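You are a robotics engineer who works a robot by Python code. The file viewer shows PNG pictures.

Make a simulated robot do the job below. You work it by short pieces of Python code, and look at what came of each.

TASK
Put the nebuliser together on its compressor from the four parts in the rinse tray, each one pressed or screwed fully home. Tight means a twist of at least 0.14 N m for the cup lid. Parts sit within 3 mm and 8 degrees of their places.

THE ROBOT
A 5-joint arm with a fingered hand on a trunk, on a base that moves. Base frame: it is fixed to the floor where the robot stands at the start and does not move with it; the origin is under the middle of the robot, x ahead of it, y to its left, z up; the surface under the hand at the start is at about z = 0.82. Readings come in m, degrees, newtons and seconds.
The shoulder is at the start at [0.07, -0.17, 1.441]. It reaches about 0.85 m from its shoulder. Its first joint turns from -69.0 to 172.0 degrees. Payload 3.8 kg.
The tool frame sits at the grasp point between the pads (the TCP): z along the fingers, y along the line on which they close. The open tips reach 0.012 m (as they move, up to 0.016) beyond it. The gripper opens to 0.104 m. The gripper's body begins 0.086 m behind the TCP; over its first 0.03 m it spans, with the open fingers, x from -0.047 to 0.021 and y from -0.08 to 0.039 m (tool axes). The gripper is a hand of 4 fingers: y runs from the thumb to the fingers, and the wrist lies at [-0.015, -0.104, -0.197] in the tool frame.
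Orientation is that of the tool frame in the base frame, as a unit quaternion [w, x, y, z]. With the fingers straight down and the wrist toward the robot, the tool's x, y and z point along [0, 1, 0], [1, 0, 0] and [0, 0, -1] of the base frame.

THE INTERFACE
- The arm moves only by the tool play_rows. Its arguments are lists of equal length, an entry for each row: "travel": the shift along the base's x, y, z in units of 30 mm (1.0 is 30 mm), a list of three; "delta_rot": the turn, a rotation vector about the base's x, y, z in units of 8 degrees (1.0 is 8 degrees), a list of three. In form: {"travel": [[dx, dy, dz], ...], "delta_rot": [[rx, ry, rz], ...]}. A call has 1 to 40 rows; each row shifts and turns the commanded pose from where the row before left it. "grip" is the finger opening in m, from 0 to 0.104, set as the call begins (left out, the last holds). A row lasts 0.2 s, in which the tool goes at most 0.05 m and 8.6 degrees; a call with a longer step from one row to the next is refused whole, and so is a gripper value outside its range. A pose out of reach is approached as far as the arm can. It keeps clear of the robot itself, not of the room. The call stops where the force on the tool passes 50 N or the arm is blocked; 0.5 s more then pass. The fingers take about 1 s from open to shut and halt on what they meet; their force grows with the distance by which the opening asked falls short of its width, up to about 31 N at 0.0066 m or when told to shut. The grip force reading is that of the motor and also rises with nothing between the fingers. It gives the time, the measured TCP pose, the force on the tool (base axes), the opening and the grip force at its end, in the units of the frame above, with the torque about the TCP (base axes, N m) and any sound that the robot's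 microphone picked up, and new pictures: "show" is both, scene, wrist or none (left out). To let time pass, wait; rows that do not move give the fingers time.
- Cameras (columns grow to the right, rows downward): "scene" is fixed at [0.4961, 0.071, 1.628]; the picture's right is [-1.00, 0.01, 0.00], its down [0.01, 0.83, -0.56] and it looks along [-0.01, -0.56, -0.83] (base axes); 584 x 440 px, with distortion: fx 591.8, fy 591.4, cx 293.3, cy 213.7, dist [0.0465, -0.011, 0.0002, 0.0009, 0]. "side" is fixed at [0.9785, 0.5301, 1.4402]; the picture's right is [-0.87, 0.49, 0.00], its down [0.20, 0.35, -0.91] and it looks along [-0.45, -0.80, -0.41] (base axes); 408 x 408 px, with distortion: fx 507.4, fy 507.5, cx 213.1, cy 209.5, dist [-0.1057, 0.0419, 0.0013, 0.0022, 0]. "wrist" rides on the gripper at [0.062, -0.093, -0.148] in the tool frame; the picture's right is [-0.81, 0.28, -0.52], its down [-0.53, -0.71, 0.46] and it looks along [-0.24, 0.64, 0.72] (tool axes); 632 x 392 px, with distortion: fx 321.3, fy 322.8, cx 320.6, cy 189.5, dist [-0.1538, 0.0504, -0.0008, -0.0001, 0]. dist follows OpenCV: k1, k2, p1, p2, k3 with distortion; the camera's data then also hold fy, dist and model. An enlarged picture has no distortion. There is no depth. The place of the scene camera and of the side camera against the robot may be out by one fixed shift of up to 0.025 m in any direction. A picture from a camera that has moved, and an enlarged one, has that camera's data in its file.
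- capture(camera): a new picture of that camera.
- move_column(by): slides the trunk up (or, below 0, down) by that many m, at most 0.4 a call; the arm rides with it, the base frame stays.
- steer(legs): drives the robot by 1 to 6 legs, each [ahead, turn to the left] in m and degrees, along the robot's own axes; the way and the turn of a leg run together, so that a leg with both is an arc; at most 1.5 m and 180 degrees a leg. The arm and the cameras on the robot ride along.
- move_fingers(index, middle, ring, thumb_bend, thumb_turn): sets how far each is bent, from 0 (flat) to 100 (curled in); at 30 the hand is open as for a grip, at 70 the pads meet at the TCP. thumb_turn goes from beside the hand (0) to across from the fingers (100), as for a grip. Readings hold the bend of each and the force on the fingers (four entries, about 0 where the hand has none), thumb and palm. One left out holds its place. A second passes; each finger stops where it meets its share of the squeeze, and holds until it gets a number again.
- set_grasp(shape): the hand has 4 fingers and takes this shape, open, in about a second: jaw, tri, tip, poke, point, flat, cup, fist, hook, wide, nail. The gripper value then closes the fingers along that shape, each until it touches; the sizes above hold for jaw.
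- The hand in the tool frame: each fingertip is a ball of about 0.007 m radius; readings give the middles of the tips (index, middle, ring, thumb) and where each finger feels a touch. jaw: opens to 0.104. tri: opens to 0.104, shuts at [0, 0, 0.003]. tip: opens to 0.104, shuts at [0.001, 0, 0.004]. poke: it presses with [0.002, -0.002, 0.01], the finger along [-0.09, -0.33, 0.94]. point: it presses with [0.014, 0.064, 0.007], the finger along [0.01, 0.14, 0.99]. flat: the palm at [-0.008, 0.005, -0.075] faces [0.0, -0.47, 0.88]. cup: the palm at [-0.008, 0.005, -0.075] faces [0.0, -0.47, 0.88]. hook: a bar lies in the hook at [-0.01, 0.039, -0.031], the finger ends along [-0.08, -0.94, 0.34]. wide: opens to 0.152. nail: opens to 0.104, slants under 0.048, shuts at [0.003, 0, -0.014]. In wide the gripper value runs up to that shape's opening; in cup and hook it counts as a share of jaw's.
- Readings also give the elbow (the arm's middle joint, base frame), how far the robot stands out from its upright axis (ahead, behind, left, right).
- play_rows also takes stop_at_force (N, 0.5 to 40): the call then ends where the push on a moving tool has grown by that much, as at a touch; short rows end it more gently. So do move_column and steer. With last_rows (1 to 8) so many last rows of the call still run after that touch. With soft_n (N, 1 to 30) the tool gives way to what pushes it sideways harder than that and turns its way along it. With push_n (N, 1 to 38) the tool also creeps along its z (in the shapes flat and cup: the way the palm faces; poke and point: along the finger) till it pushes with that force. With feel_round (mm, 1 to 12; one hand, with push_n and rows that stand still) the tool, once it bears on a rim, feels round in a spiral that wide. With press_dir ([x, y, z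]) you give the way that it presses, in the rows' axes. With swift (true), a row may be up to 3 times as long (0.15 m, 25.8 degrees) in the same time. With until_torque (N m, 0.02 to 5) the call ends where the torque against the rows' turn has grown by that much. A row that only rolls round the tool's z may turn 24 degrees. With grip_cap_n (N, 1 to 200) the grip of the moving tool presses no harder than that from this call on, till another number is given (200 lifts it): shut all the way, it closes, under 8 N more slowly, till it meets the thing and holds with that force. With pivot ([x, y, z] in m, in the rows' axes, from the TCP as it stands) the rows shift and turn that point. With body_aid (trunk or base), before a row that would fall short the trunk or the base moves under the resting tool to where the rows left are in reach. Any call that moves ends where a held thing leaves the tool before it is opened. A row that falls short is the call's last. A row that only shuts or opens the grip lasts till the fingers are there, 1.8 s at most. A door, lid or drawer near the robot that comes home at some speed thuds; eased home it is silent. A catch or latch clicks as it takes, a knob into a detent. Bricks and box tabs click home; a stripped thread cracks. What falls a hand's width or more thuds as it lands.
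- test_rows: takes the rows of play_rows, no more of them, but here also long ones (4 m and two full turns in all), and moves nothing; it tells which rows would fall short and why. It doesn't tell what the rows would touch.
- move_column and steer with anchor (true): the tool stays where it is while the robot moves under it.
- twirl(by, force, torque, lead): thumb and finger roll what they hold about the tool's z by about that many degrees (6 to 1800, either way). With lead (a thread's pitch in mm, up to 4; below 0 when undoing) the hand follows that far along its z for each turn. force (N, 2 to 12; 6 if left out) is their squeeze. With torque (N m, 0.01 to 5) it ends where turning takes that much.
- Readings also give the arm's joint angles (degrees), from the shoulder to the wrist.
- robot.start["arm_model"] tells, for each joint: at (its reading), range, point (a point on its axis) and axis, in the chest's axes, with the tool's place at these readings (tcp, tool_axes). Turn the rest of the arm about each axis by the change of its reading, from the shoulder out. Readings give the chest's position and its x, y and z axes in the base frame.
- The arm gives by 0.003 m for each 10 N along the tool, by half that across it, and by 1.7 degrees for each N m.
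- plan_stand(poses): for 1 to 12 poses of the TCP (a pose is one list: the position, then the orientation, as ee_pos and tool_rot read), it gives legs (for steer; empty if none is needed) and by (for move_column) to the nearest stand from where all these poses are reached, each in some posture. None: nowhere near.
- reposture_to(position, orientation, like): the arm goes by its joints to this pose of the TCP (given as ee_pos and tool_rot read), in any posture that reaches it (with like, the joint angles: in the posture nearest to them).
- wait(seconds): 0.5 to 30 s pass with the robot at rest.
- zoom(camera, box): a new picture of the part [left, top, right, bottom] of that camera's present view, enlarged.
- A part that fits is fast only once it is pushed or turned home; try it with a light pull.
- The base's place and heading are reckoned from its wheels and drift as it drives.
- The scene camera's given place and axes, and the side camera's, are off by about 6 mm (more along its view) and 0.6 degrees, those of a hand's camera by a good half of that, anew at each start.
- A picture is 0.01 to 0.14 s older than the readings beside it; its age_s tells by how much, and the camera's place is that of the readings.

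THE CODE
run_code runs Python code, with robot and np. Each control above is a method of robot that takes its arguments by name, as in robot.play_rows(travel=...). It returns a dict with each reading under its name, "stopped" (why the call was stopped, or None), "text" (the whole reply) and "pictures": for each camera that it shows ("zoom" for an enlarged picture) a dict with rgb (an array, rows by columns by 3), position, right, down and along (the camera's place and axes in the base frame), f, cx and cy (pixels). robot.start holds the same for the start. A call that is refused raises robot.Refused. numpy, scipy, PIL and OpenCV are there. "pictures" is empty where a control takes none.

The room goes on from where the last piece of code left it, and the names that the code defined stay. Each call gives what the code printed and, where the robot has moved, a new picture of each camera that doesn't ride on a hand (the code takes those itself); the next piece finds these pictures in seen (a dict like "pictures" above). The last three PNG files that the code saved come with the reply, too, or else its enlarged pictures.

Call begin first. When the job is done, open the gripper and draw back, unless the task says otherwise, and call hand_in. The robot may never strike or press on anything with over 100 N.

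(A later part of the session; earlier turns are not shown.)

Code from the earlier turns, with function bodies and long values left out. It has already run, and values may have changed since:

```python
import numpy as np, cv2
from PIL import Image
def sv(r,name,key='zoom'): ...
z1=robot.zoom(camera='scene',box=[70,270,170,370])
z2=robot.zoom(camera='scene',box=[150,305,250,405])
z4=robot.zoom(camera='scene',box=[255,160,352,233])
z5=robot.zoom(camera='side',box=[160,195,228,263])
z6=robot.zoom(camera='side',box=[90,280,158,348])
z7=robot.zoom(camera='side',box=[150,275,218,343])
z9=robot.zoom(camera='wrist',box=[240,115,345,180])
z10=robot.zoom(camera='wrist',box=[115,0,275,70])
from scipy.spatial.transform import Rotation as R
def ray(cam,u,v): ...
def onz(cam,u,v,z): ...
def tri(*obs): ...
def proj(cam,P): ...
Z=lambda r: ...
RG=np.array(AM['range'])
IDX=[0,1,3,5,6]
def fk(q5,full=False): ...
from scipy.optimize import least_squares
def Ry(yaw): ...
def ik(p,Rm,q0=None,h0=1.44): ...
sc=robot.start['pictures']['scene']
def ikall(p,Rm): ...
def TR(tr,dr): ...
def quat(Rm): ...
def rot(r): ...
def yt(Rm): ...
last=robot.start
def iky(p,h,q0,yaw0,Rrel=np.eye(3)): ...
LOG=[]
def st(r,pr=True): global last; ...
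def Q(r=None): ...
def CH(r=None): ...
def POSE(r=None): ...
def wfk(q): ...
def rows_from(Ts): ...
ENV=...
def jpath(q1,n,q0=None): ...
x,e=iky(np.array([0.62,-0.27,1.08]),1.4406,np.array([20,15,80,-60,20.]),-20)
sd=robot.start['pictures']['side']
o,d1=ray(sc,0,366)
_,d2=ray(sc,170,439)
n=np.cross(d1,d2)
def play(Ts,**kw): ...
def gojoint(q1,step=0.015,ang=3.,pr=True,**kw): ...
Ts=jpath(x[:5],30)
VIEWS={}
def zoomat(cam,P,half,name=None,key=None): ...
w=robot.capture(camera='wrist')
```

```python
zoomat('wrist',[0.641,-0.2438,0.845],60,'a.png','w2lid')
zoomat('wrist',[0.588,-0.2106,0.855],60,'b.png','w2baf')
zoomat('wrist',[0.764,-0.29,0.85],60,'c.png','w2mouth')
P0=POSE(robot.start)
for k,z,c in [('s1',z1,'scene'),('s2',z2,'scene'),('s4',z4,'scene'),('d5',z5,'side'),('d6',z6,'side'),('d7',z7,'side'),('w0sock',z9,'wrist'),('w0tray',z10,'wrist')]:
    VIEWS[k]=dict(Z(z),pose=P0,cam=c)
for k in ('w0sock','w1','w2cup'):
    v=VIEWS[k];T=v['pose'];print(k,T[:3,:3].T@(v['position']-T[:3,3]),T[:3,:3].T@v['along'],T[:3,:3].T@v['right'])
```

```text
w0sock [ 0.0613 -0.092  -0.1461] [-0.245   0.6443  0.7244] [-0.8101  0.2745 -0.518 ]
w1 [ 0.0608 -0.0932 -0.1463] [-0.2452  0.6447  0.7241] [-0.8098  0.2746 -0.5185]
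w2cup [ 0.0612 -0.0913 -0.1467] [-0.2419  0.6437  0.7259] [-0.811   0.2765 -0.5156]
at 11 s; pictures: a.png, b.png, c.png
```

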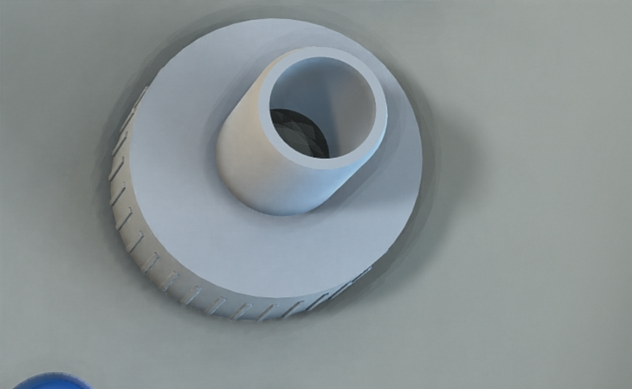

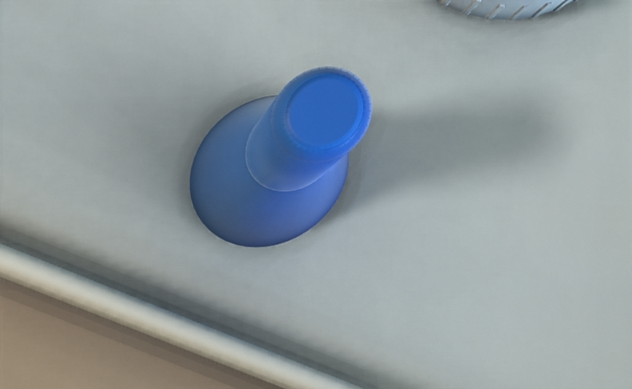

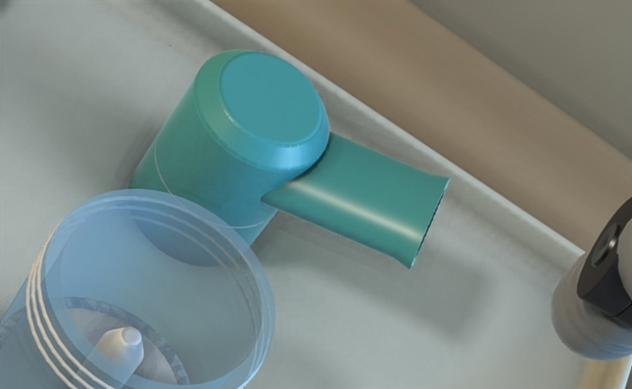

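```python
OBS={'noz':[('s1',377,268),('d6',287,161),('w1',320,131),('w2cup',304,108),('w2mouth',131,336)],
'lid':[('s2',217,151),('d7',120,160),('w2lid',323,107),('w1',264,273),('w0tray',281,32)],
'baf':[('s2',377,234),('d7',307,125),('w2baf',325,110)],
'mouth':[('s1',192,196),('d6',84,176),('w2mouth',269,97)],
's+-':[('s4',235,163),('w0sock',412,184),('d5',143,168)],
's--':[('s4',346,160),('w0sock',365,303),('d5',206,153)],
's-+':[('s4',354,249),('w0sock',220,207),('d5',241,176)],
's++':[('s4',241,252),('w0sock',273,96),('d5',179,192)],
'h-+':[('w2cup',141,220),('d6',336,283),('s1',418,365)],
'h--':[('w2cup',265,290),('w0tray',376,126)],
}
CAL={'wrist':np.zeros(6),'scene':np.zeros(6),'side':np.zeros(6)}
def corr(v,cal=None):
    c=(cal or CAL)[v['cam']]
    B=np.array([v['right'],v['down'],v['along']]).T
    d=dict(v); d['position']=np.array(v['position'])+B@c[:3]
    B2=B@R.from_rotvec(c[3:]).as_matrix(); d['right'],d['down'],d['along']=B2.T
    if 'dp' in v: d['position']=d['position']+v['dp']
    return d
def bundle(verbose=True):
    global CAL,PTS
    names=list(OBS); X0=[tri(*[(corr(VIEWS[k]),u,v) for k,u,v in OBS[n]])[0] for n in names]
    wp=sorted({tuple(np.round(VIEWS[k]['position'],4)) for n in names for k,_,_ in OBS[n] if VIEWS[k]['cam']=='wrist'})
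    def res(x,det=False):
        cal={'wrist':x[:6],'scene':x[6:12],'side':x[12:18]}; dp=x[18:18+3*len(wp)].reshape(-1,3); X=x[18+3*len(wp):].reshape(-1,3)
        out=[];D=[]
        for n,P in zip(names,X):
            for k,u,v in OBS[n]:
                c=corr(VIEWS[k],cal)
                if c['cam']=='wrist': c['position']=c['position']+dp[wp.index(tuple(np.round(VIEWS[k]['position'],4)))]
                e=proj(c,P)[0]-[u,v]; out+=list(e/1.5); D.append((n,k,e.round(1).tolist()))
        out+=list(x[:3]/0.003)+list(x[3:6]/0.005)+list(x[6:9]/0.015)+list(x[9:12]/0.01)+list(x[12:15]/0.015)+list(x[15:18]/0.01)+list(dp.ravel()/0.0006)
        return D if det else np.array(out)
    s=least_squares(res,np.r_[CAL['wrist'],CAL['scene'],CAL['side'],np.zeros(3*len(wp)),np.ravel(X0)],x_scale=1e-3)
    x=s.x; CAL={'wrist':x[:6],'scene':x[6:12],'side':x[12:18]}; PTS=dict(zip(names,x[18+3*len(wp):].reshape(-1,3)))
    C=np.linalg.inv(s.jac.T@s.jac); sg=np.sqrt(np.diag(C))
    if verbose:
        print(CAL,'sig wrist',sg[:6]); print('dp',x[18:18+3*len(wp)].reshape(-1,3))
        for i,n in enumerate(names): print(n,PTS[n],sg[18+3*len(wp)+3*i:][:3])
        print([d for d in res(x,True) if np.abs(d[2]).max()>2],s.cost)
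bundle()
```

```text
{'wrist': array([-0.0004, -0.0012,  0.0001,  0.0013,  0.0004,  0.    ]), 'scene': array([-0.0061,  0.005 , -0.0085,  0.0012, -0.0033, -0.0194]), 'side': array([-0.0039,  0.0059,  0.0124, -0.0028, -0.0012,  0.0026])} sig wrist [0.0028 0.0026 0.0028 0.0032 0.0036 0.0031]
dp [[-0.0001  0.0001 -0.0002]
 [-0.0001 -0.      0.    ]
 [ 0.0001 -0.0001  0.0001]]
noz [ 0.7097 -0.2483  0.8667] [0.0024 0.0029 0.0035]
lid [ 0.6484 -0.2359  0.8659] [0.0025 0.0029 0.0034]
baf [ 0.5957 -0.2044  0.8803] [0.0026 0.0029 0.0034]
mouth [ 0.7705 -0.2697  0.8693] [0.0024 0.0029 0.0035]
s+- [ 0.4991 -0.4713  0.9015] [0.0027 0.0025 0.0033]
s-- [ 0.4702 -0.4731  0.9004] [0.0027 0.0025 0.0034]
s-+ [ 0.4689 -0.4446  0.9016] [0.0027 0.0026 0.0033]
s++ [ 0.4973 -0.443   0.9018] [0.0027 0.0025 0.0033]
h-+ [ 0.7023 -0.2319  0.8267] [0.0025 0.003  0.0036]
h-- [ 0.6942 -0.2569  0.8258] [0.0024 0.0029 0.0035]
[] 8.4475373975072
at 11 s; pictures: none, as the robot has not moved
```

```python
def circ(c,r,n=90,axis=None):
    a=np.linspace(0,2*np.pi,n); P=np.stack([r*np.cos(a),r*np.sin(a),0*a],1)
    if axis is not None:
        axis=np.array(axis,float)/np.linalg.norm(axis); v=np.cross([0,0,1],axis); s=np.linalg.norm(v)
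        if s>1e-9: P=P@R.from_rotvec(v/s*np.arctan2(s,axis[2])).as_matrix().T
    return P+np.array(c)
def overlay(v,curves,scale=1,col=(255,0,0),balls=()):
    c=corr(v); im=cv2.resize(v['rgb'],None,fx=scale,fy=scale,interpolation=cv2.INTER_CUBIC).copy()
    for P in curves:
        uv=(proj(c,P)+.5)*scale-.5
        for p in uv: cv2.circle(im,(int(round(p[0])),int(round(p[1]))),0,col,-1) if len(uv)>8 else cv2.circle(im,(int(round(p[0])),int(round(p[1]))),2,col,-1)
    for P,r in balls:
        d=P-c['position']; uv=(proj(c,circ(P,r,60,d))+.5)*scale-.5
        for p in uv: cv2.circle(im,(int(round(p[0])),int(round(p[1]))),0,(255,255,0),-1)
    return im
def save(ims,name,cols=2):
    h=max(i.shape[0] for i in ims);w=max(i.shape[1] for i in ims);rows=(len(ims)+cols-1)//cols
    o=np.zeros((h*rows,w*min(cols,len(ims)),3),np.uint8)
    for k,i in enumerate(ims): o[(k//cols)*h:(k//cols)*h+i.shape[0],(k%cols)*w:(k%cols)*w+i.shape[1]]=i
    Image.fromarray(o).save(name)
def cz(n,z): return np.r_[PTS[n][:2],z]
curves=[circ(cz('noz',0.880),0.0205),circ(cz('noz',0.843),0.0205),circ(cz('lid',0.8659),0.010),circ(cz('lid',0.842),0.0245),circ(cz('lid',0.826),0.0245),circ(cz('baf',0.879),0.006),circ(cz('baf',0.826),0.0115),circ(cz('baf',0.85),0.006),circ(cz('mouth',0.826),0.015),circ(cz('mouth',0.865),0.015)]
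save([overlay(VIEWS[k],curves) for k in ('w2cup','w2lid','w2baf','w2mouth')],'a.png')
save([overlay(VIEWS[k],curves) for k in ('s1','s2','d6','d7')],'b.png')
def tips(r=None):
    r=r or last; T=POSE(r); return np.array(r['fingertips'])@T[:3,:3].T+T[:3,3]
tp=tips()
a=zoomat('wrist',tp[0],55);b=zoomat('wrist',tp[3],55)
save([overlay(v,[],balls=[(p,0.007) for p in tp]) for v in (a,b)],'c.png')
```

```text
at 11 s; pictures: a.png, b.png, c.png
```

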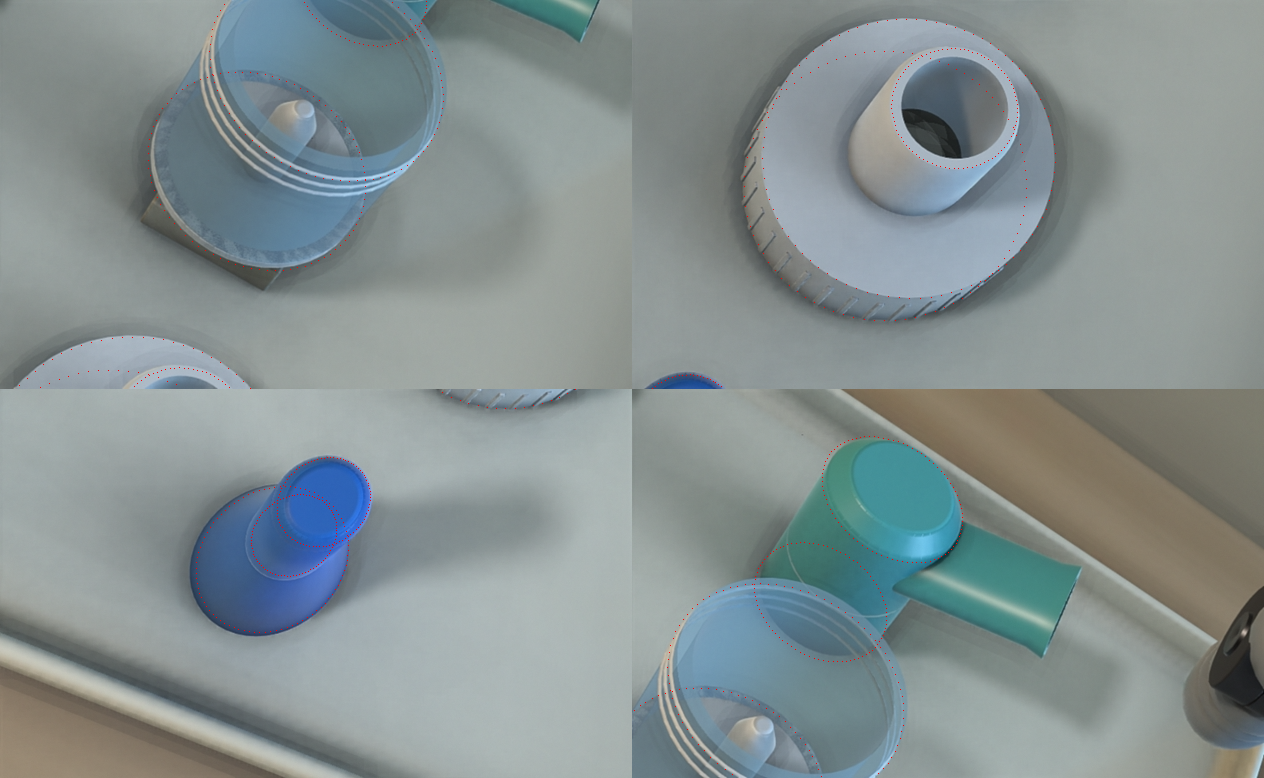

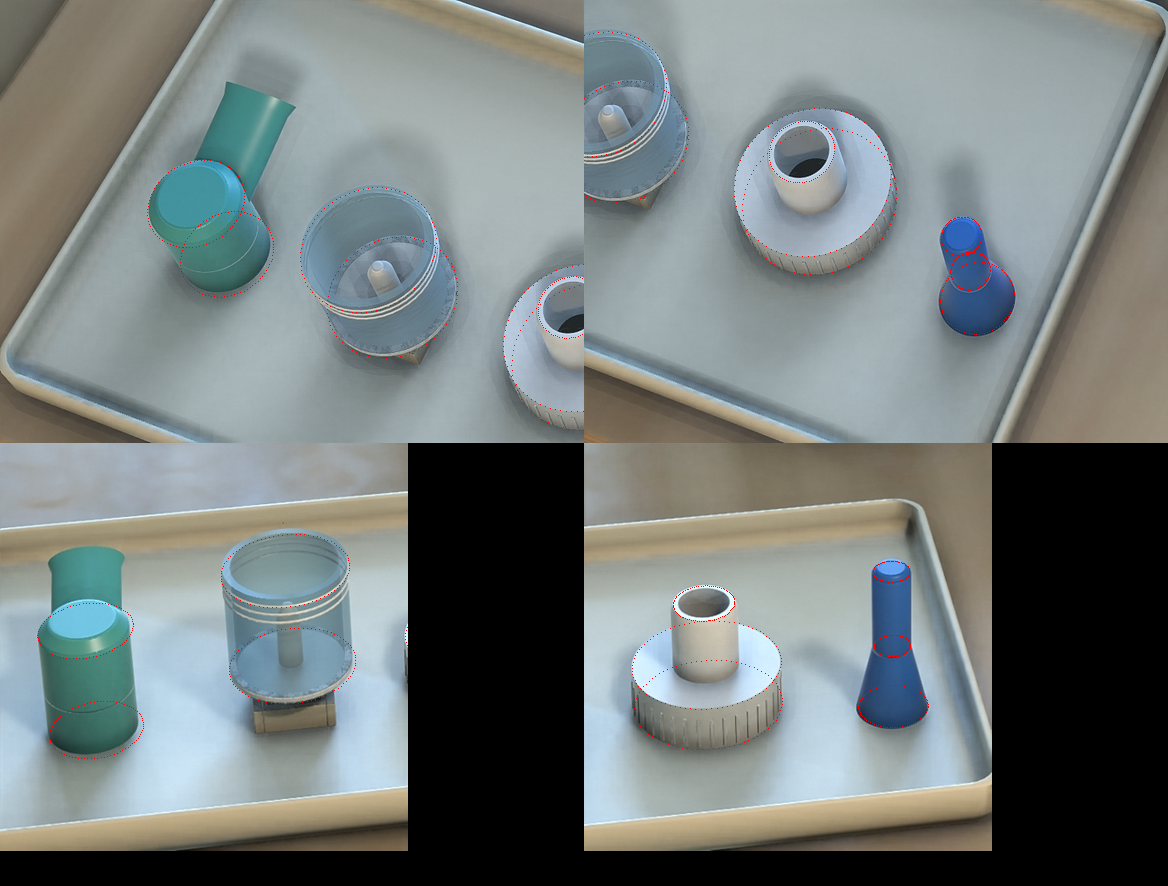

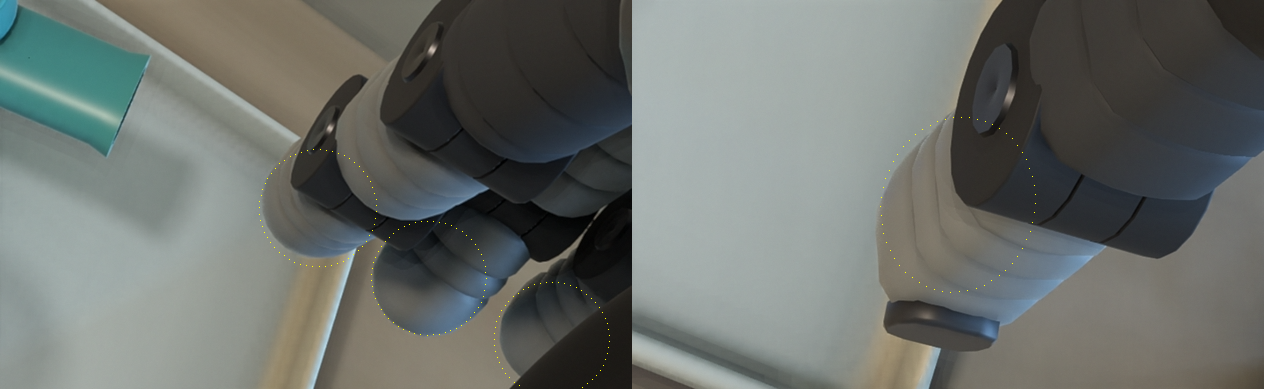

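```python
def grip(g,n=1,pr=False,**kw):
    return st(robot.play_rows(travel=[[0,0,0]]*n,delta_rot=[[0,0,0]]*n,grip=g,**kw),pr)
ims=[]
for sh in ('tip','tri'):
    r=st(robot.set_grasp(shape=sh),False); print(sh,r['fingertips'],r['bend'])
    for g in (0.06,0.04,0.02,0.012):
        r=grip(g); print(g,r['gripper_width'],r['fingertips'],r['bend'])
        if g==0.04:
            ims.append(zoomat('side',POSE()[:3,3]+[0,0,0.03],50)['rgb']); ims.append(zoomat('wrist',POSE()[:3,3],110)['rgb'])
save(ims,'a.png')
r=grip(0.056,pr=True);print(r['text'])
```

```text
tip [[-0.0008, 0.0576, 0.0017], [-0.0089, -0.0032, -0.0417], [-0.0245, -0.0083, -0.0505], [-0.0001, -0.0585, 0.0026]] [31.0, 90.0, 92.0, 30.0, 97.0]
0.06 0.0585 [[0.0002, 0.0362, 0.0047], [-0.0089, -0.0042, -0.0471], [-0.0251, -0.0071, -0.0552], [-0.0008, -0.0365, 0.0026]] [47.0, 93.0, 95.0, 47.0, 100.0]
0.04 0.0372 [[-0.0007, 0.0258, 0.0042], [-0.0089, -0.0042, -0.0471], [-0.0251, -0.0071, -0.0552], [0.0, -0.0264, 0.0033]] [55.0, 93.0, 95.0, 57.0, 100.0]
0.02 0.0164 [[0.0007, 0.0142, 0.0038], [-0.0092, -0.0039, -0.0481], [-0.0252, -0.0077, -0.0559], [0.0007, -0.0138, 0.0027]] [65.0, 93.0, 95.0, 64.0, 100.0]
0.012 0.0112 [[0.0011, 0.0122, 0.0044], [-0.0092, -0.0039, -0.0481], [-0.0249, -0.0072, -0.0548], [0.0003, -0.0123, 0.0031]] [66.0, 94.0, 95.0, 66.0, 100.0]
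tri [[0.0079, 0.0569, 0.0022], [-0.009, 0.0565, 0.0038], [-0.0249, -0.0072, -0.0548], [-0.0002, -0.0593, 0.0007]] [32.0, 33.0, 95.0, 35.0, 98.0]
0.06 0.0594 [[0.0083, 0.0356, 0.0035], [-0.0094, 0.0375, 0.0038], [-0.0249, -0.0072, -0.0548], [0.0009, -0.0373, 0.0035]] [47.0, 46.0, 95.0, 47.0, 100.0]
0.04 0.0405 [[0.0078, 0.0273, 0.0039], [-0.0089, 0.0269, 0.0044], [-0.0249, -0.0072, -0.0548], [-0.0002, -0.0276, 0.0026]] [55.0, 55.0, 95.0, 55.0, 100.0]
0.02 0.017 [[0.0081, 0.0164, 0.0035], [-0.0091, 0.0153, 0.003], [-0.025, -0.0073, -0.0562], [-0.0004, -0.0152, 0.0034]] [64.0, 64.0, 95.0, 64.0, 100.0]
0.012 0.0136 [[0.0084, 0.0128, 0.0031], [-0.0087, 0.011, 0.0019], [-0.025, -0.0073, -0.0562], [0.0011, -0.0066, 0.0006]] [67.0, 69.0, 95.0, 65.0, 100.0]
t 23.5 p [ 0.6171 -0.2702  0.9592] yaw,tilt (-20.6, 0.3) F [0.5, 0.5, 0.9] T [0.01, -0.01, -0.02] w 0.0552 ff 0.0 q [28.4, 12.2, 90.9, -84.6, 18.2] h 1.3216 stop None
time_s: 23.5
ee_pos: [0.6171, -0.2702, 0.9592]
tool_rot: [-0.002, 0.822, 0.569, -0.001]
wrist_force: [0.5, 0.5, 0.9]
mean force: [-0.02, -0.1, -0.03]
wrist_torque: [0.01, -0.01, -0.02]
gripper_width: 0.0552
finger_force: 0.0
shape: tri
bend: [49.0, 49.0, 95.0, 49.0, 100.0]
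finger forces: [0.0, 0.0, 0.1, 0.1, 0.1, 0.0]
fingertips: [[0.009, 0.0351, 0.0043], [-0.0089, 0.0347, 0.0038], [-0.025, -0.0073, -0.0562], [-0.0001, -0.036, 0.0032]]
joint angles: [28.4, 12.2, 0.0, 90.9, 0.0, -84.6, 18.2]
elbow: [0.2506, -0.24, 1.0446]
joints allow a turn about the tool's z of: [0.0, 0.0]
trunk travel left (down, up): [-0.774, 0.166]
robot x, y, heading: [0.0005, 0.0026, -0.0]
stands out: [0.681, 0.272, 0.309, 0.323]
chest position: [-0.0006, -0.0003, 1.3216]
chest axes: [[1.0, 0.0, 0.0], [0.0, 1.0, 0.0002], [0.0, -0.0002, 1.0]]
at 24 s; pictures: scene, side, a.png
```

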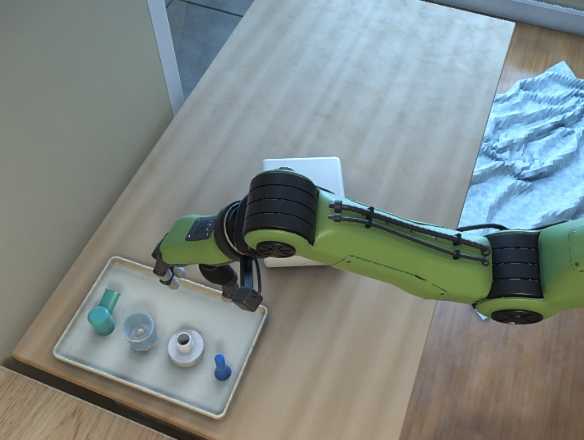

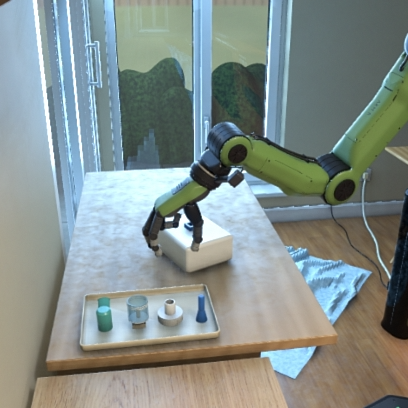

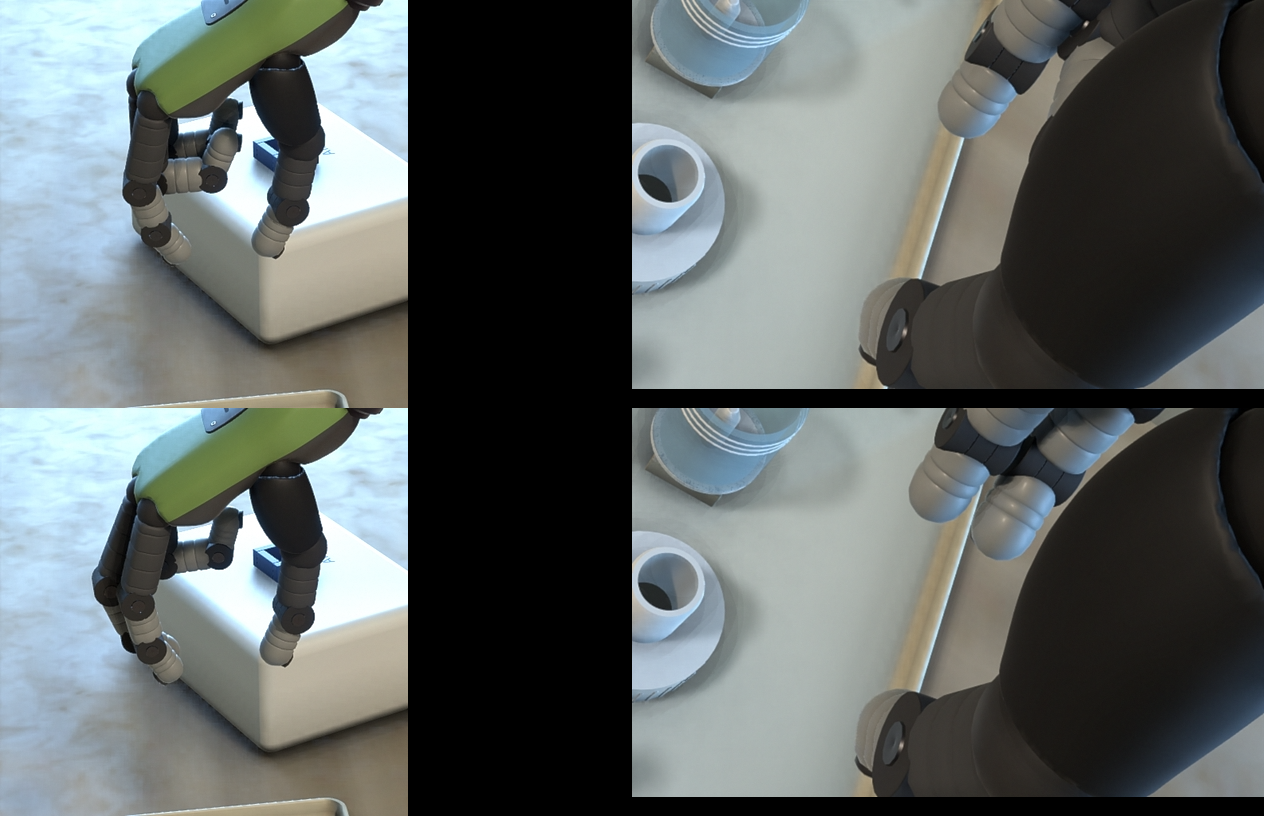

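```python
def ikw(p,q0,yaw0,Rrel=np.eye(3),C=None):
    C=CH() if C is None else C
    def res(x):
        T=C@fk(x[:5]);return np.r_[(T[:3,3]-p)*10,R.from_matrix(T[:3,:3]@(Ry(x[5])@Rrel).T).as_rotvec()]
    s=least_squares(res,np.r_[np.clip(q0,RG[IDX,0]+.1,RG[IDX,1]-.1),yaw0],bounds=(np.r_[RG[IDX,0],-400],np.r_[RG[IDX,1],400]),x_scale=30)
    return s.x,np.linalg.norm(s.fun)
def line(p,step=0.01,Rrel=np.eye(3),nmin=2):
    T=POSE(); p=np.array(p,float); n=int(min(40,max(nmin,np.ceil(np.linalg.norm(p-T[:3,3])/step))))
    q=Q(); yaw=yt(T[:3,:3])[0]; Ts=[T]
    for s in np.linspace(0,1,n+1)[1:]:
        pp=T[:3,3]+(p-T[:3,3])*s; x,e=ikw(pp,q,yaw,Rrel); assert e<1e-3,(pp,x,e)
        q,yaw=x[:5],x[5]; M=np.eye(4); M[:3,3]=pp; M[:3,:3]=Ry(yaw)@Rrel; Ts.append(M)
    return Ts,x
def goto(p,step=0.01,Rrel=np.eye(3),pr=True,**kw):
    Ts,x=line(p,step,Rrel); return st(play(Ts,**kw),pr)
goto([0.7097,-0.2483,0.925])
print(wfk(Q())[:3,3])
a=zoomat('wrist',[0.7097,-0.2483,0.875],100,key='w3')
tp=tips()
save([overlay(a,curves,scale=2,balls=[(p,0.007) for p in tp])],'a.png')
```

```text
t 26.2 p [ 0.7103 -0.2479  0.9243] yaw,tilt (-12.9, 0.5) F [0.4, 0.3, 0.2] T [0.02, 0.04, 0.0] w 0.0553 ff 0.0 q [43.0, 7.7, 58.0, -64.3, 9.6] h 1.3216 stop None
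[ 0.7098 -0.2468  0.9253]
at 26 s; pictures: scene, side, a.png
```

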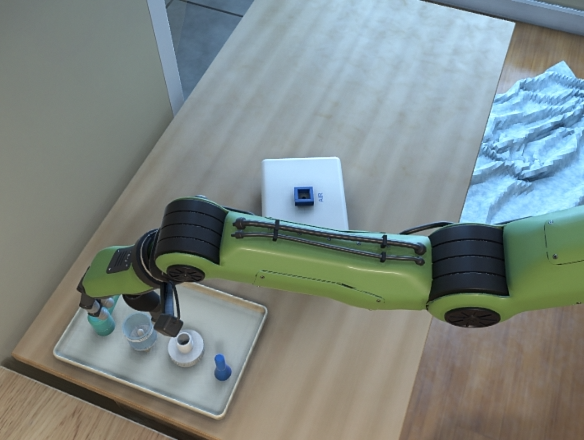

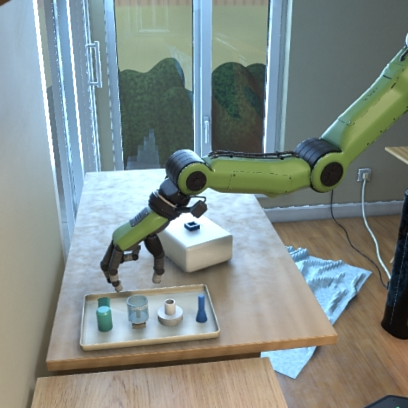

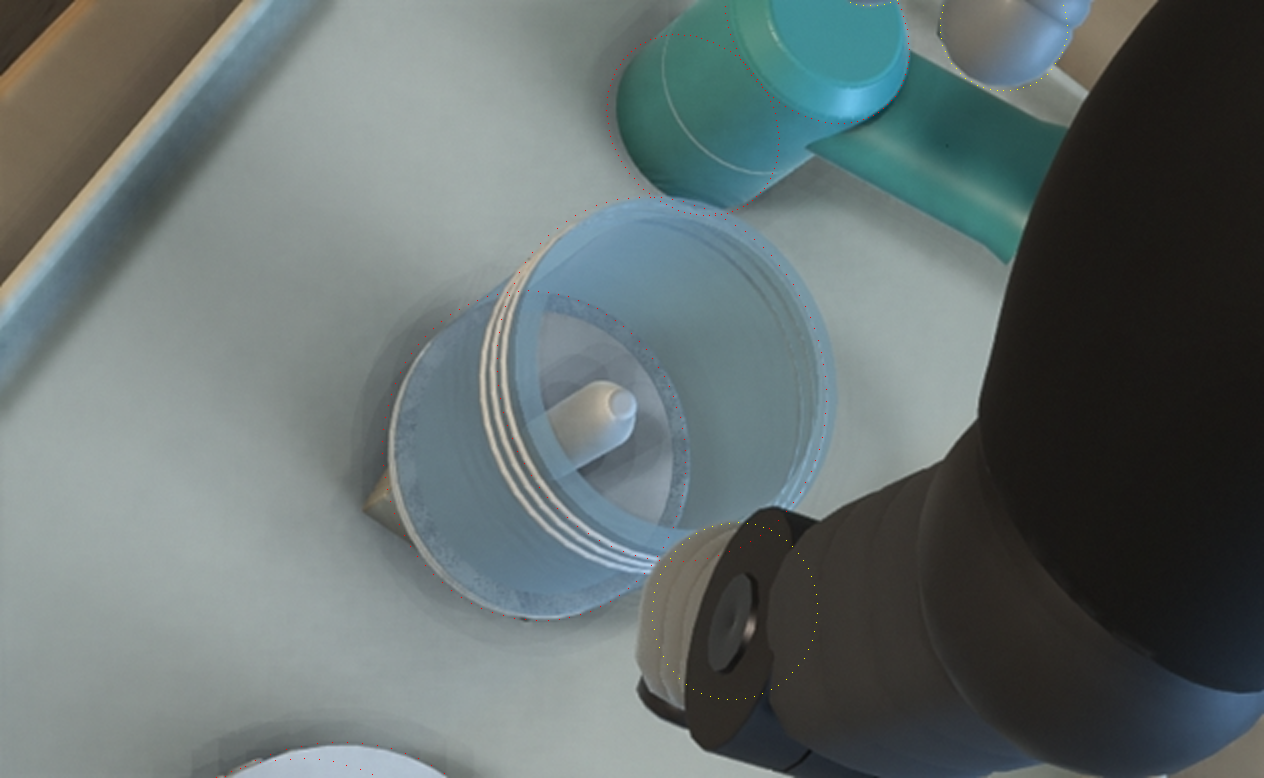

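```python
print(rot(last))
goto([0.7097,-0.2483,0.925])
print(rot(last)[:,2])
st(robot.move_column(by=-0.055,stop_at_force=4))
print(rot(last)[:,2],wfk(Q())[:3,3])
a=zoomat('wrist',[0.7097,-0.2483,0.865],130,key='w4')
b=zoomat('side',[0.7097,-0.2483,0.87],40)
tp=tips()
save([overlay(a,curves,scale=1,balls=[(p,0.007) for p in tp]),overlay(b,[],scale=1,balls=[(p,0.007) for p in tp])],'a.png')
```

```text
[[ 0.2235  0.9747  0.0063]
 [ 0.9747 -0.2235  0.005 ]
 [ 0.0063  0.005  -1.    ]]
t 26.7 p [ 0.7097 -0.2483  0.9252] yaw,tilt (-12.9, 0.3) F [-1.0, 0.5, -0.1] T [0.01, 0.0, 0.03] w 0.0553 ff 0.1 q [43.4, 7.8, 57.6, -64.7, 9.5] h 1.3216 stop None
[-0.0056  0.0006 -1.    ]
t 30.9 p [ 0.7095 -0.2484  0.8721] yaw,tilt (-12.9, 0.2) F [0.4, -0.4, 0.0] T [0.0, -0.01, -0.01] w 0.0553 ff 0.1 q [43.3, 7.8, 57.3, -64.4, 9.5] h 1.2693 stop None
[-0.0028  0.0003 -1.    ] [ 0.7102 -0.2491  0.8715]
at 31 s; pictures: scene, side, a.png
```

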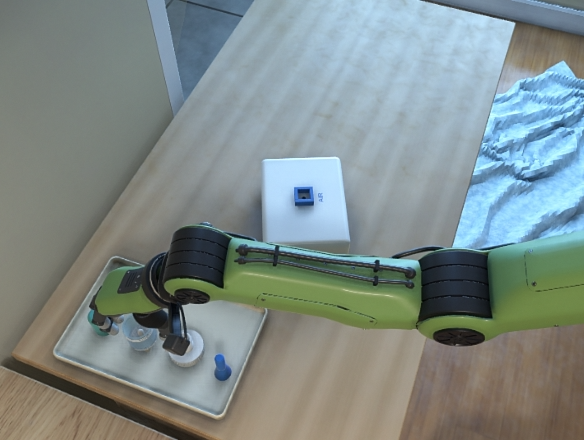

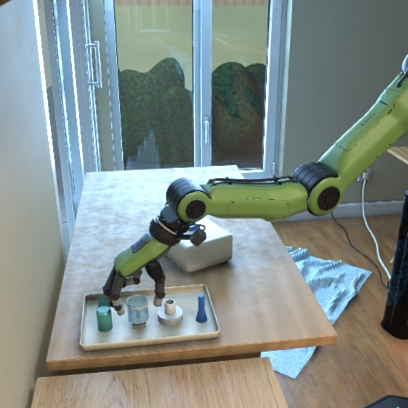

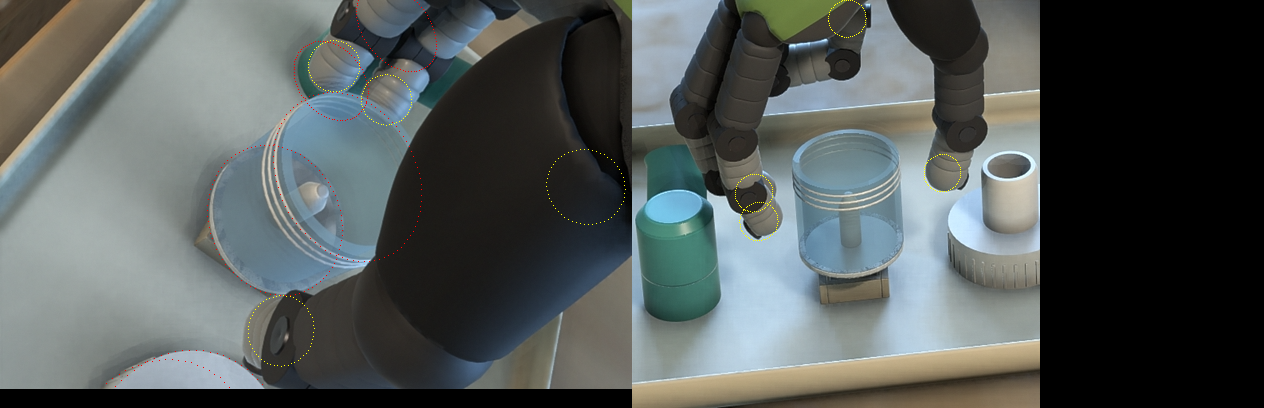

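```python
goto([0.7097,-0.2483,0.867],stop_at_force=4)
r=grip(0.0,pr=True,grip_cap_n=7); print(r['text'])
r=grip(0.0,n=3,pr=True,grip_cap_n=22); print(r['text'])
a=zoomat('wrist',[0.7097,-0.2483,0.865],110,key='w5')
b=zoomat('side',[0.7097,-0.2483,0.86],34)
tp=tips()
save([overlay(a,curves,scale=1,balls=[(p,0.007) for p in tp]),overlay(b,curves[:2],scale=1,balls=[(p,0.007) for p in tp])],'a.png')
```

```text
t 31.8 p [ 0.7098 -0.2495  0.8656] yaw,tilt (-12.8, 0.3) F [-0.2, 0.6, -0.4] T [0.01, -0.03, 0.02] w 0.0553 ff 0.1 q [43.3, 7.7, 56.4, -63.5, 9.5] h 1.2693 stop None
t 33.0 p [ 0.7099 -0.25    0.8657] yaw,tilt (-12.9, 0.2) F [-0.5, -1.2, -0.5] T [-0.02, -0.04, -0.02] w 0.0338 ff 4.7 q [43.3, 7.8, 56.4, -63.5, 9.5] h 1.2693 stop None
time_s: 33.0
ee_pos: [0.7099, -0.25, 0.8657]
tool_rot: [-0.001, 0.782, 0.623, -0.001]
wrist_force: [-0.5, -1.2, -0.5]
mean force: [0.14, 0.08, 0.21]
wrist_torque: [-0.02, -0.04, -0.02]
gripper_width: 0.0338
finger_force: 4.7
shape: tri
bend: [57.0, 57.0, 96.0, 56.0, 100.0]
finger forces: [2.4, 2.0, 0.0, 0.0, 4.2, 0.1]
fingertips: [[0.0094, 0.023, 0.0045], [-0.0092, 0.0239, 0.0042], [-0.0247, -0.0075, -0.057], [-0.0008, -0.0261, 0.0032]]
touch: [[0.0065, 0.0177, 0.0039], [-0.0061, 0.0193, 0.0047], -, [-0.0003, -0.0201, 0.0026]]
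joint angles: [43.3, 7.8, 0.0, 56.4, 0.0, -63.5, 9.5]
elbow: [0.3206, -0.2139, 1.0419]
joints allow a turn about the tool's z of: [0.0, 0.0]
trunk travel left (down, up): [-0.719, 0.221]
robot x, y, heading: [0.0005, 0.0026, -0.0]
stands out: [0.769, 0.272, 0.309, 0.309]
chest position: [0.0005, -0.001, 1.2693]
chest axes: [[1.0, 0.0, -0.0002], [0.0, 1.0, 0.0002], [0.0002, -0.0002, 1.0]]
t 34.1 p [ 0.7098 -0.2499  0.8657] yaw,tilt (-12.9, 0.3) F [-0.1, 0.4, -0.3] T [0.04, 0.02, 0.03] w 0.0314 ff 20.7 q [43.3, 7.8, 56.4, -63.5, 9.5] h 1.2693 stop None
time_s: 34.1
ee_pos: [0.7098, -0.2499, 0.8657]
tool_rot: [-0.002, 0.782, 0.623, -0.002]
wrist_force: [-0.1, 0.4, -0.3]
mean force: [0.01, -0.03, 0.19]
wrist_torque: [0.04, 0.02, 0.03]
gripper_width: 0.0314
finger_force: 20.7
shape: tri
bend: [58.0, 58.0, 100.0, 57.0, 100.0]
finger forces: [8.5, 8.6, 0.0, 0.0, 17.4, 0.0]
fingertips: [[0.0093, 0.0214, 0.0032], [-0.0092, 0.0225, 0.0027], [-0.0251, -0.0044, -0.0652], [-0.0003, -0.024, 0.0036]]
touch: [[0.0073, 0.0177, 0.0034], [-0.0079, 0.019, 0.0034], -, [-0.0009, -0.0194, 0.0031]]
joint angles: [43.3, 7.8, 0.0, 56.4, 0.0, -63.5, 9.5]
elbow: [0.3206, -0.2139, 1.0419]
joints allow a turn about the tool's z of: [0.0, 0.0]
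trunk travel left (down, up): [-0.719, 0.221]
robot x, y, heading: [0.0005, 0.0026, -0.0]
stands out: [0.769, 0.272, 0.309, 0.309]
chest position: [0.0004, -0.001, 1.2693]
chest axes: [[1.0, 0.0, -0.0001], [0.0, 1.0, 0.0002], [0.0001, -0.0002, 1.0]]
at 34 s; pictures: scene, side, a.png
```

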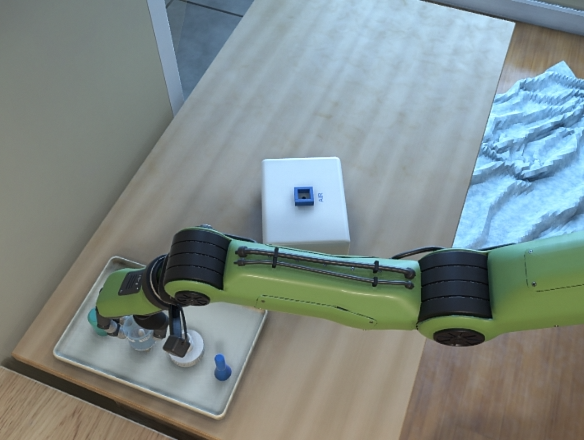

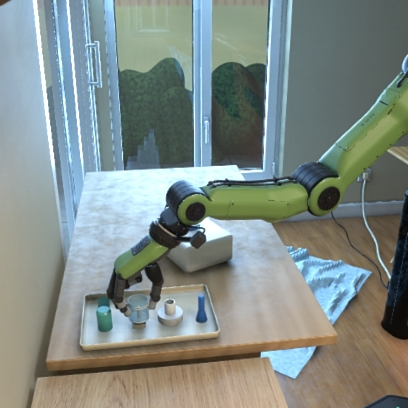

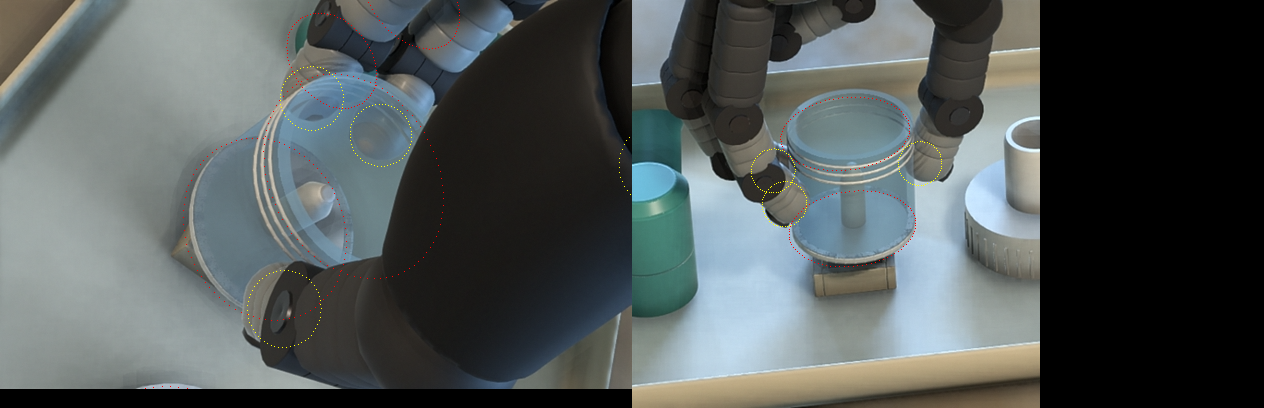

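```python
b0=zoomat('side',[0.7097,-0.2483,0.855],34,key='d_grip')
st(robot.move_column(by=0.008,stop_at_force=8))
r=st(robot.wait(seconds=0.5),False); print(r['mean force'] if 'mean force' in r else r['text'])
b=zoomat('side',[0.7097,-0.2483,0.855],34)
a=zoomat('wrist',[0.7097,-0.2483,0.845],70)
save([b0['rgb'],b['rgb'],a['rgb']],'a.png',3)
```

```text
t 35.3 p [ 0.7111 -0.2493  0.8723] yaw,tilt (-12.5, 0.2) F [-0.2, 0.4, -0.1] T [0.0, 0.01, 0.02] w 0.0292 ff 21.9 q [43.4, 7.8, 57.0, -64.1, 9.1] h 1.2721 stop None
[-0.09, -0.5, -0.85]
at 36 s; pictures: scene, side, a.png
```

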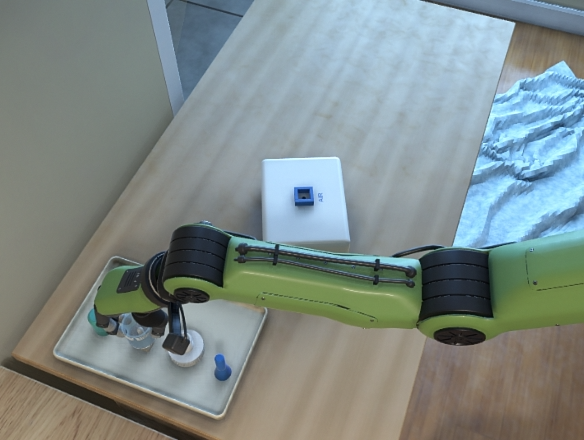

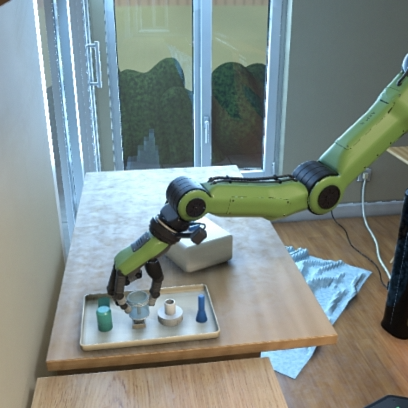

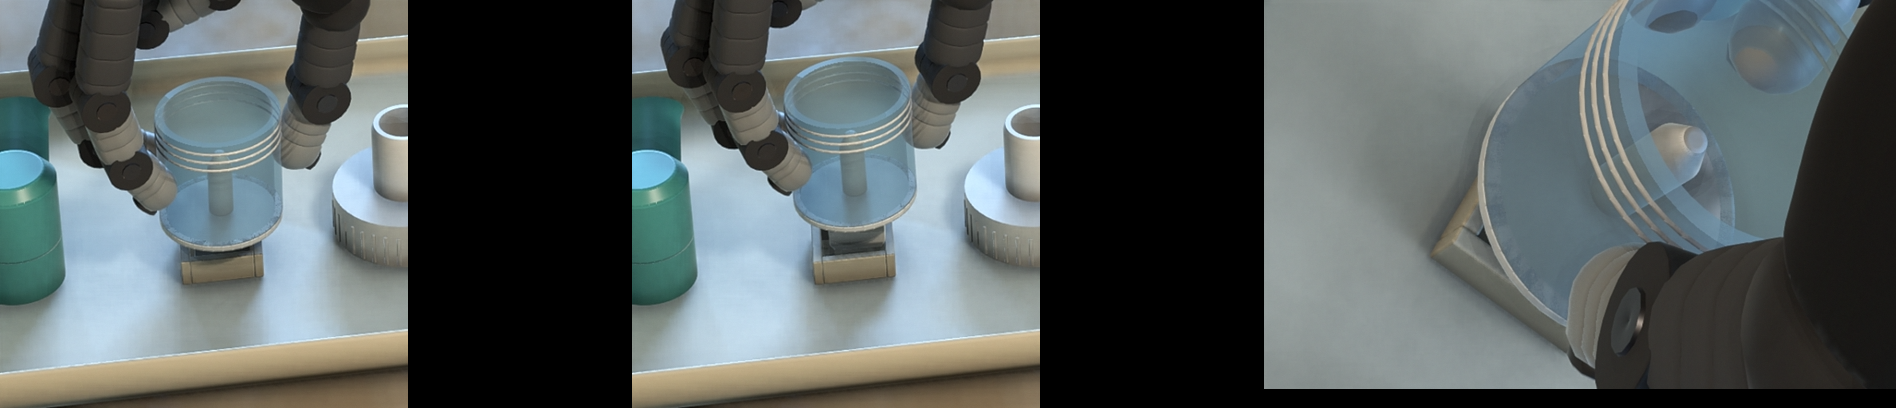

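```python
print(last['text'])
st(robot.move_column(by=0.05,stop_at_force=8))
r=st(robot.wait(seconds=0.5),False); print(r['text'])
P=POSE()[:3,3]
b=zoomat('side',P+[0,0,-0.012],34,key='d_held')
a=zoomat('wrist',P+[0,0,-0.005],90,key='w_held')
c=zoomat('scene',P+[0,0,-0.012],49,key='s_held')
save([b['rgb'],a['rgb'],c['rgb']],'a.png',3)
```

```text
time_s: 35.8
ee_pos: [0.7105, -0.248, 0.8735]
tool_rot: [0.001, 0.78, 0.626, -0.001]
wrist_force: [0.7, 0.3, -0.8]
mean force: [-0.09, -0.5, -0.85]
wrist_torque: [-0.01, -0.01, -0.02]
gripper_width: 0.0291
finger_force: 22.4
shape: tri
bend: [59.0, 59.0, 100.0, 57.0, 100.0]
finger forces: [10.2, 10.1, 0.1, 0.1, 19.5, 0.1]
fingertips: [[0.0095, 0.0209, 0.0041], [-0.0092, 0.0224, 0.0046], [-0.024, -0.0039, -0.0658], [0.0002, -0.0234, 0.003]]
touch: [[0.008, 0.0178, 0.004], [-0.0066, 0.0199, 0.0033], -, [0.0002, -0.0192, 0.0035]]
joint angles: [43.4, 7.8, 0.0, 57.3, 0.0, -64.3, 9.1]
elbow: [0.3189, -0.2151, 1.0467]
trunk travel left (down, up): [-0.727, 0.213]
robot x, y, heading: [0.0005, 0.0026, -0.0]
stands out: [0.769, 0.272, 0.309, 0.309]
chest position: [0.0002, 0.0001, 1.2721]
chest axes: [[1.0, 0.0, -0.0001], [0.0, 1.0, 0.0002], [0.0001, -0.0002, 1.0]]
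t 39.7 p [ 0.7095 -0.2486  0.9245] yaw,tilt (-12.5, 0.2) F [0.2, 0.0, -0.4] T [-0.02, 0.03, 0.02] w 0.0291 ff 21.9 q [43.3, 7.7, 57.1, -64.0, 9.1] h 1.3243 stop None
time_s: 40.2
ee_pos: [0.7095, -0.2487, 0.9244]
tool_rot: [0.001, 0.78, 0.626, -0.001]
wrist_force: [0.2, -0.3, 0.1]
mean force: [-0.04, -0.09, 0.01]
wrist_torque: [-0.04, 0.01, 0.0]
gripper_width: 0.0291
finger_force: 21.8
shape: tri
bend: [59.0, 59.0, 100.0, 57.0, 100.0]
finger forces: [11.3, 10.1, 0.1, 0.1, 20.2, 0.0]
fingertips: [[0.0086, 0.0205, 0.004], [-0.0092, 0.0224, 0.0046], [-0.024, -0.0039, -0.0658], [0.0009, -0.024, 0.0028]]
touch: [[0.0077, 0.0177, 0.0042], [-0.0071, 0.0187, 0.0046], -, [-0.0001, -0.0186, 0.0033]]
joint angles: [43.3, 7.8, 0.0, 57.0, 0.0, -64.0, 9.1]
elbow: [0.3235, -0.2139, 1.0978]
trunk travel left (down, up): [-0.777, 0.163]
robot x, y, heading: [0.0005, 0.0026, -0.0]
stands out: [0.768, 0.272, 0.309, 0.309]
chest position: [0.0002, 0.0006, 1.3243]
chest axes: [[1.0, 0.0, -0.0001], [0.0, 1.0, 0.0002], [0.0001, -0.0002, 1.0]]
at 40 s; pictures: scene, side, a.png
```

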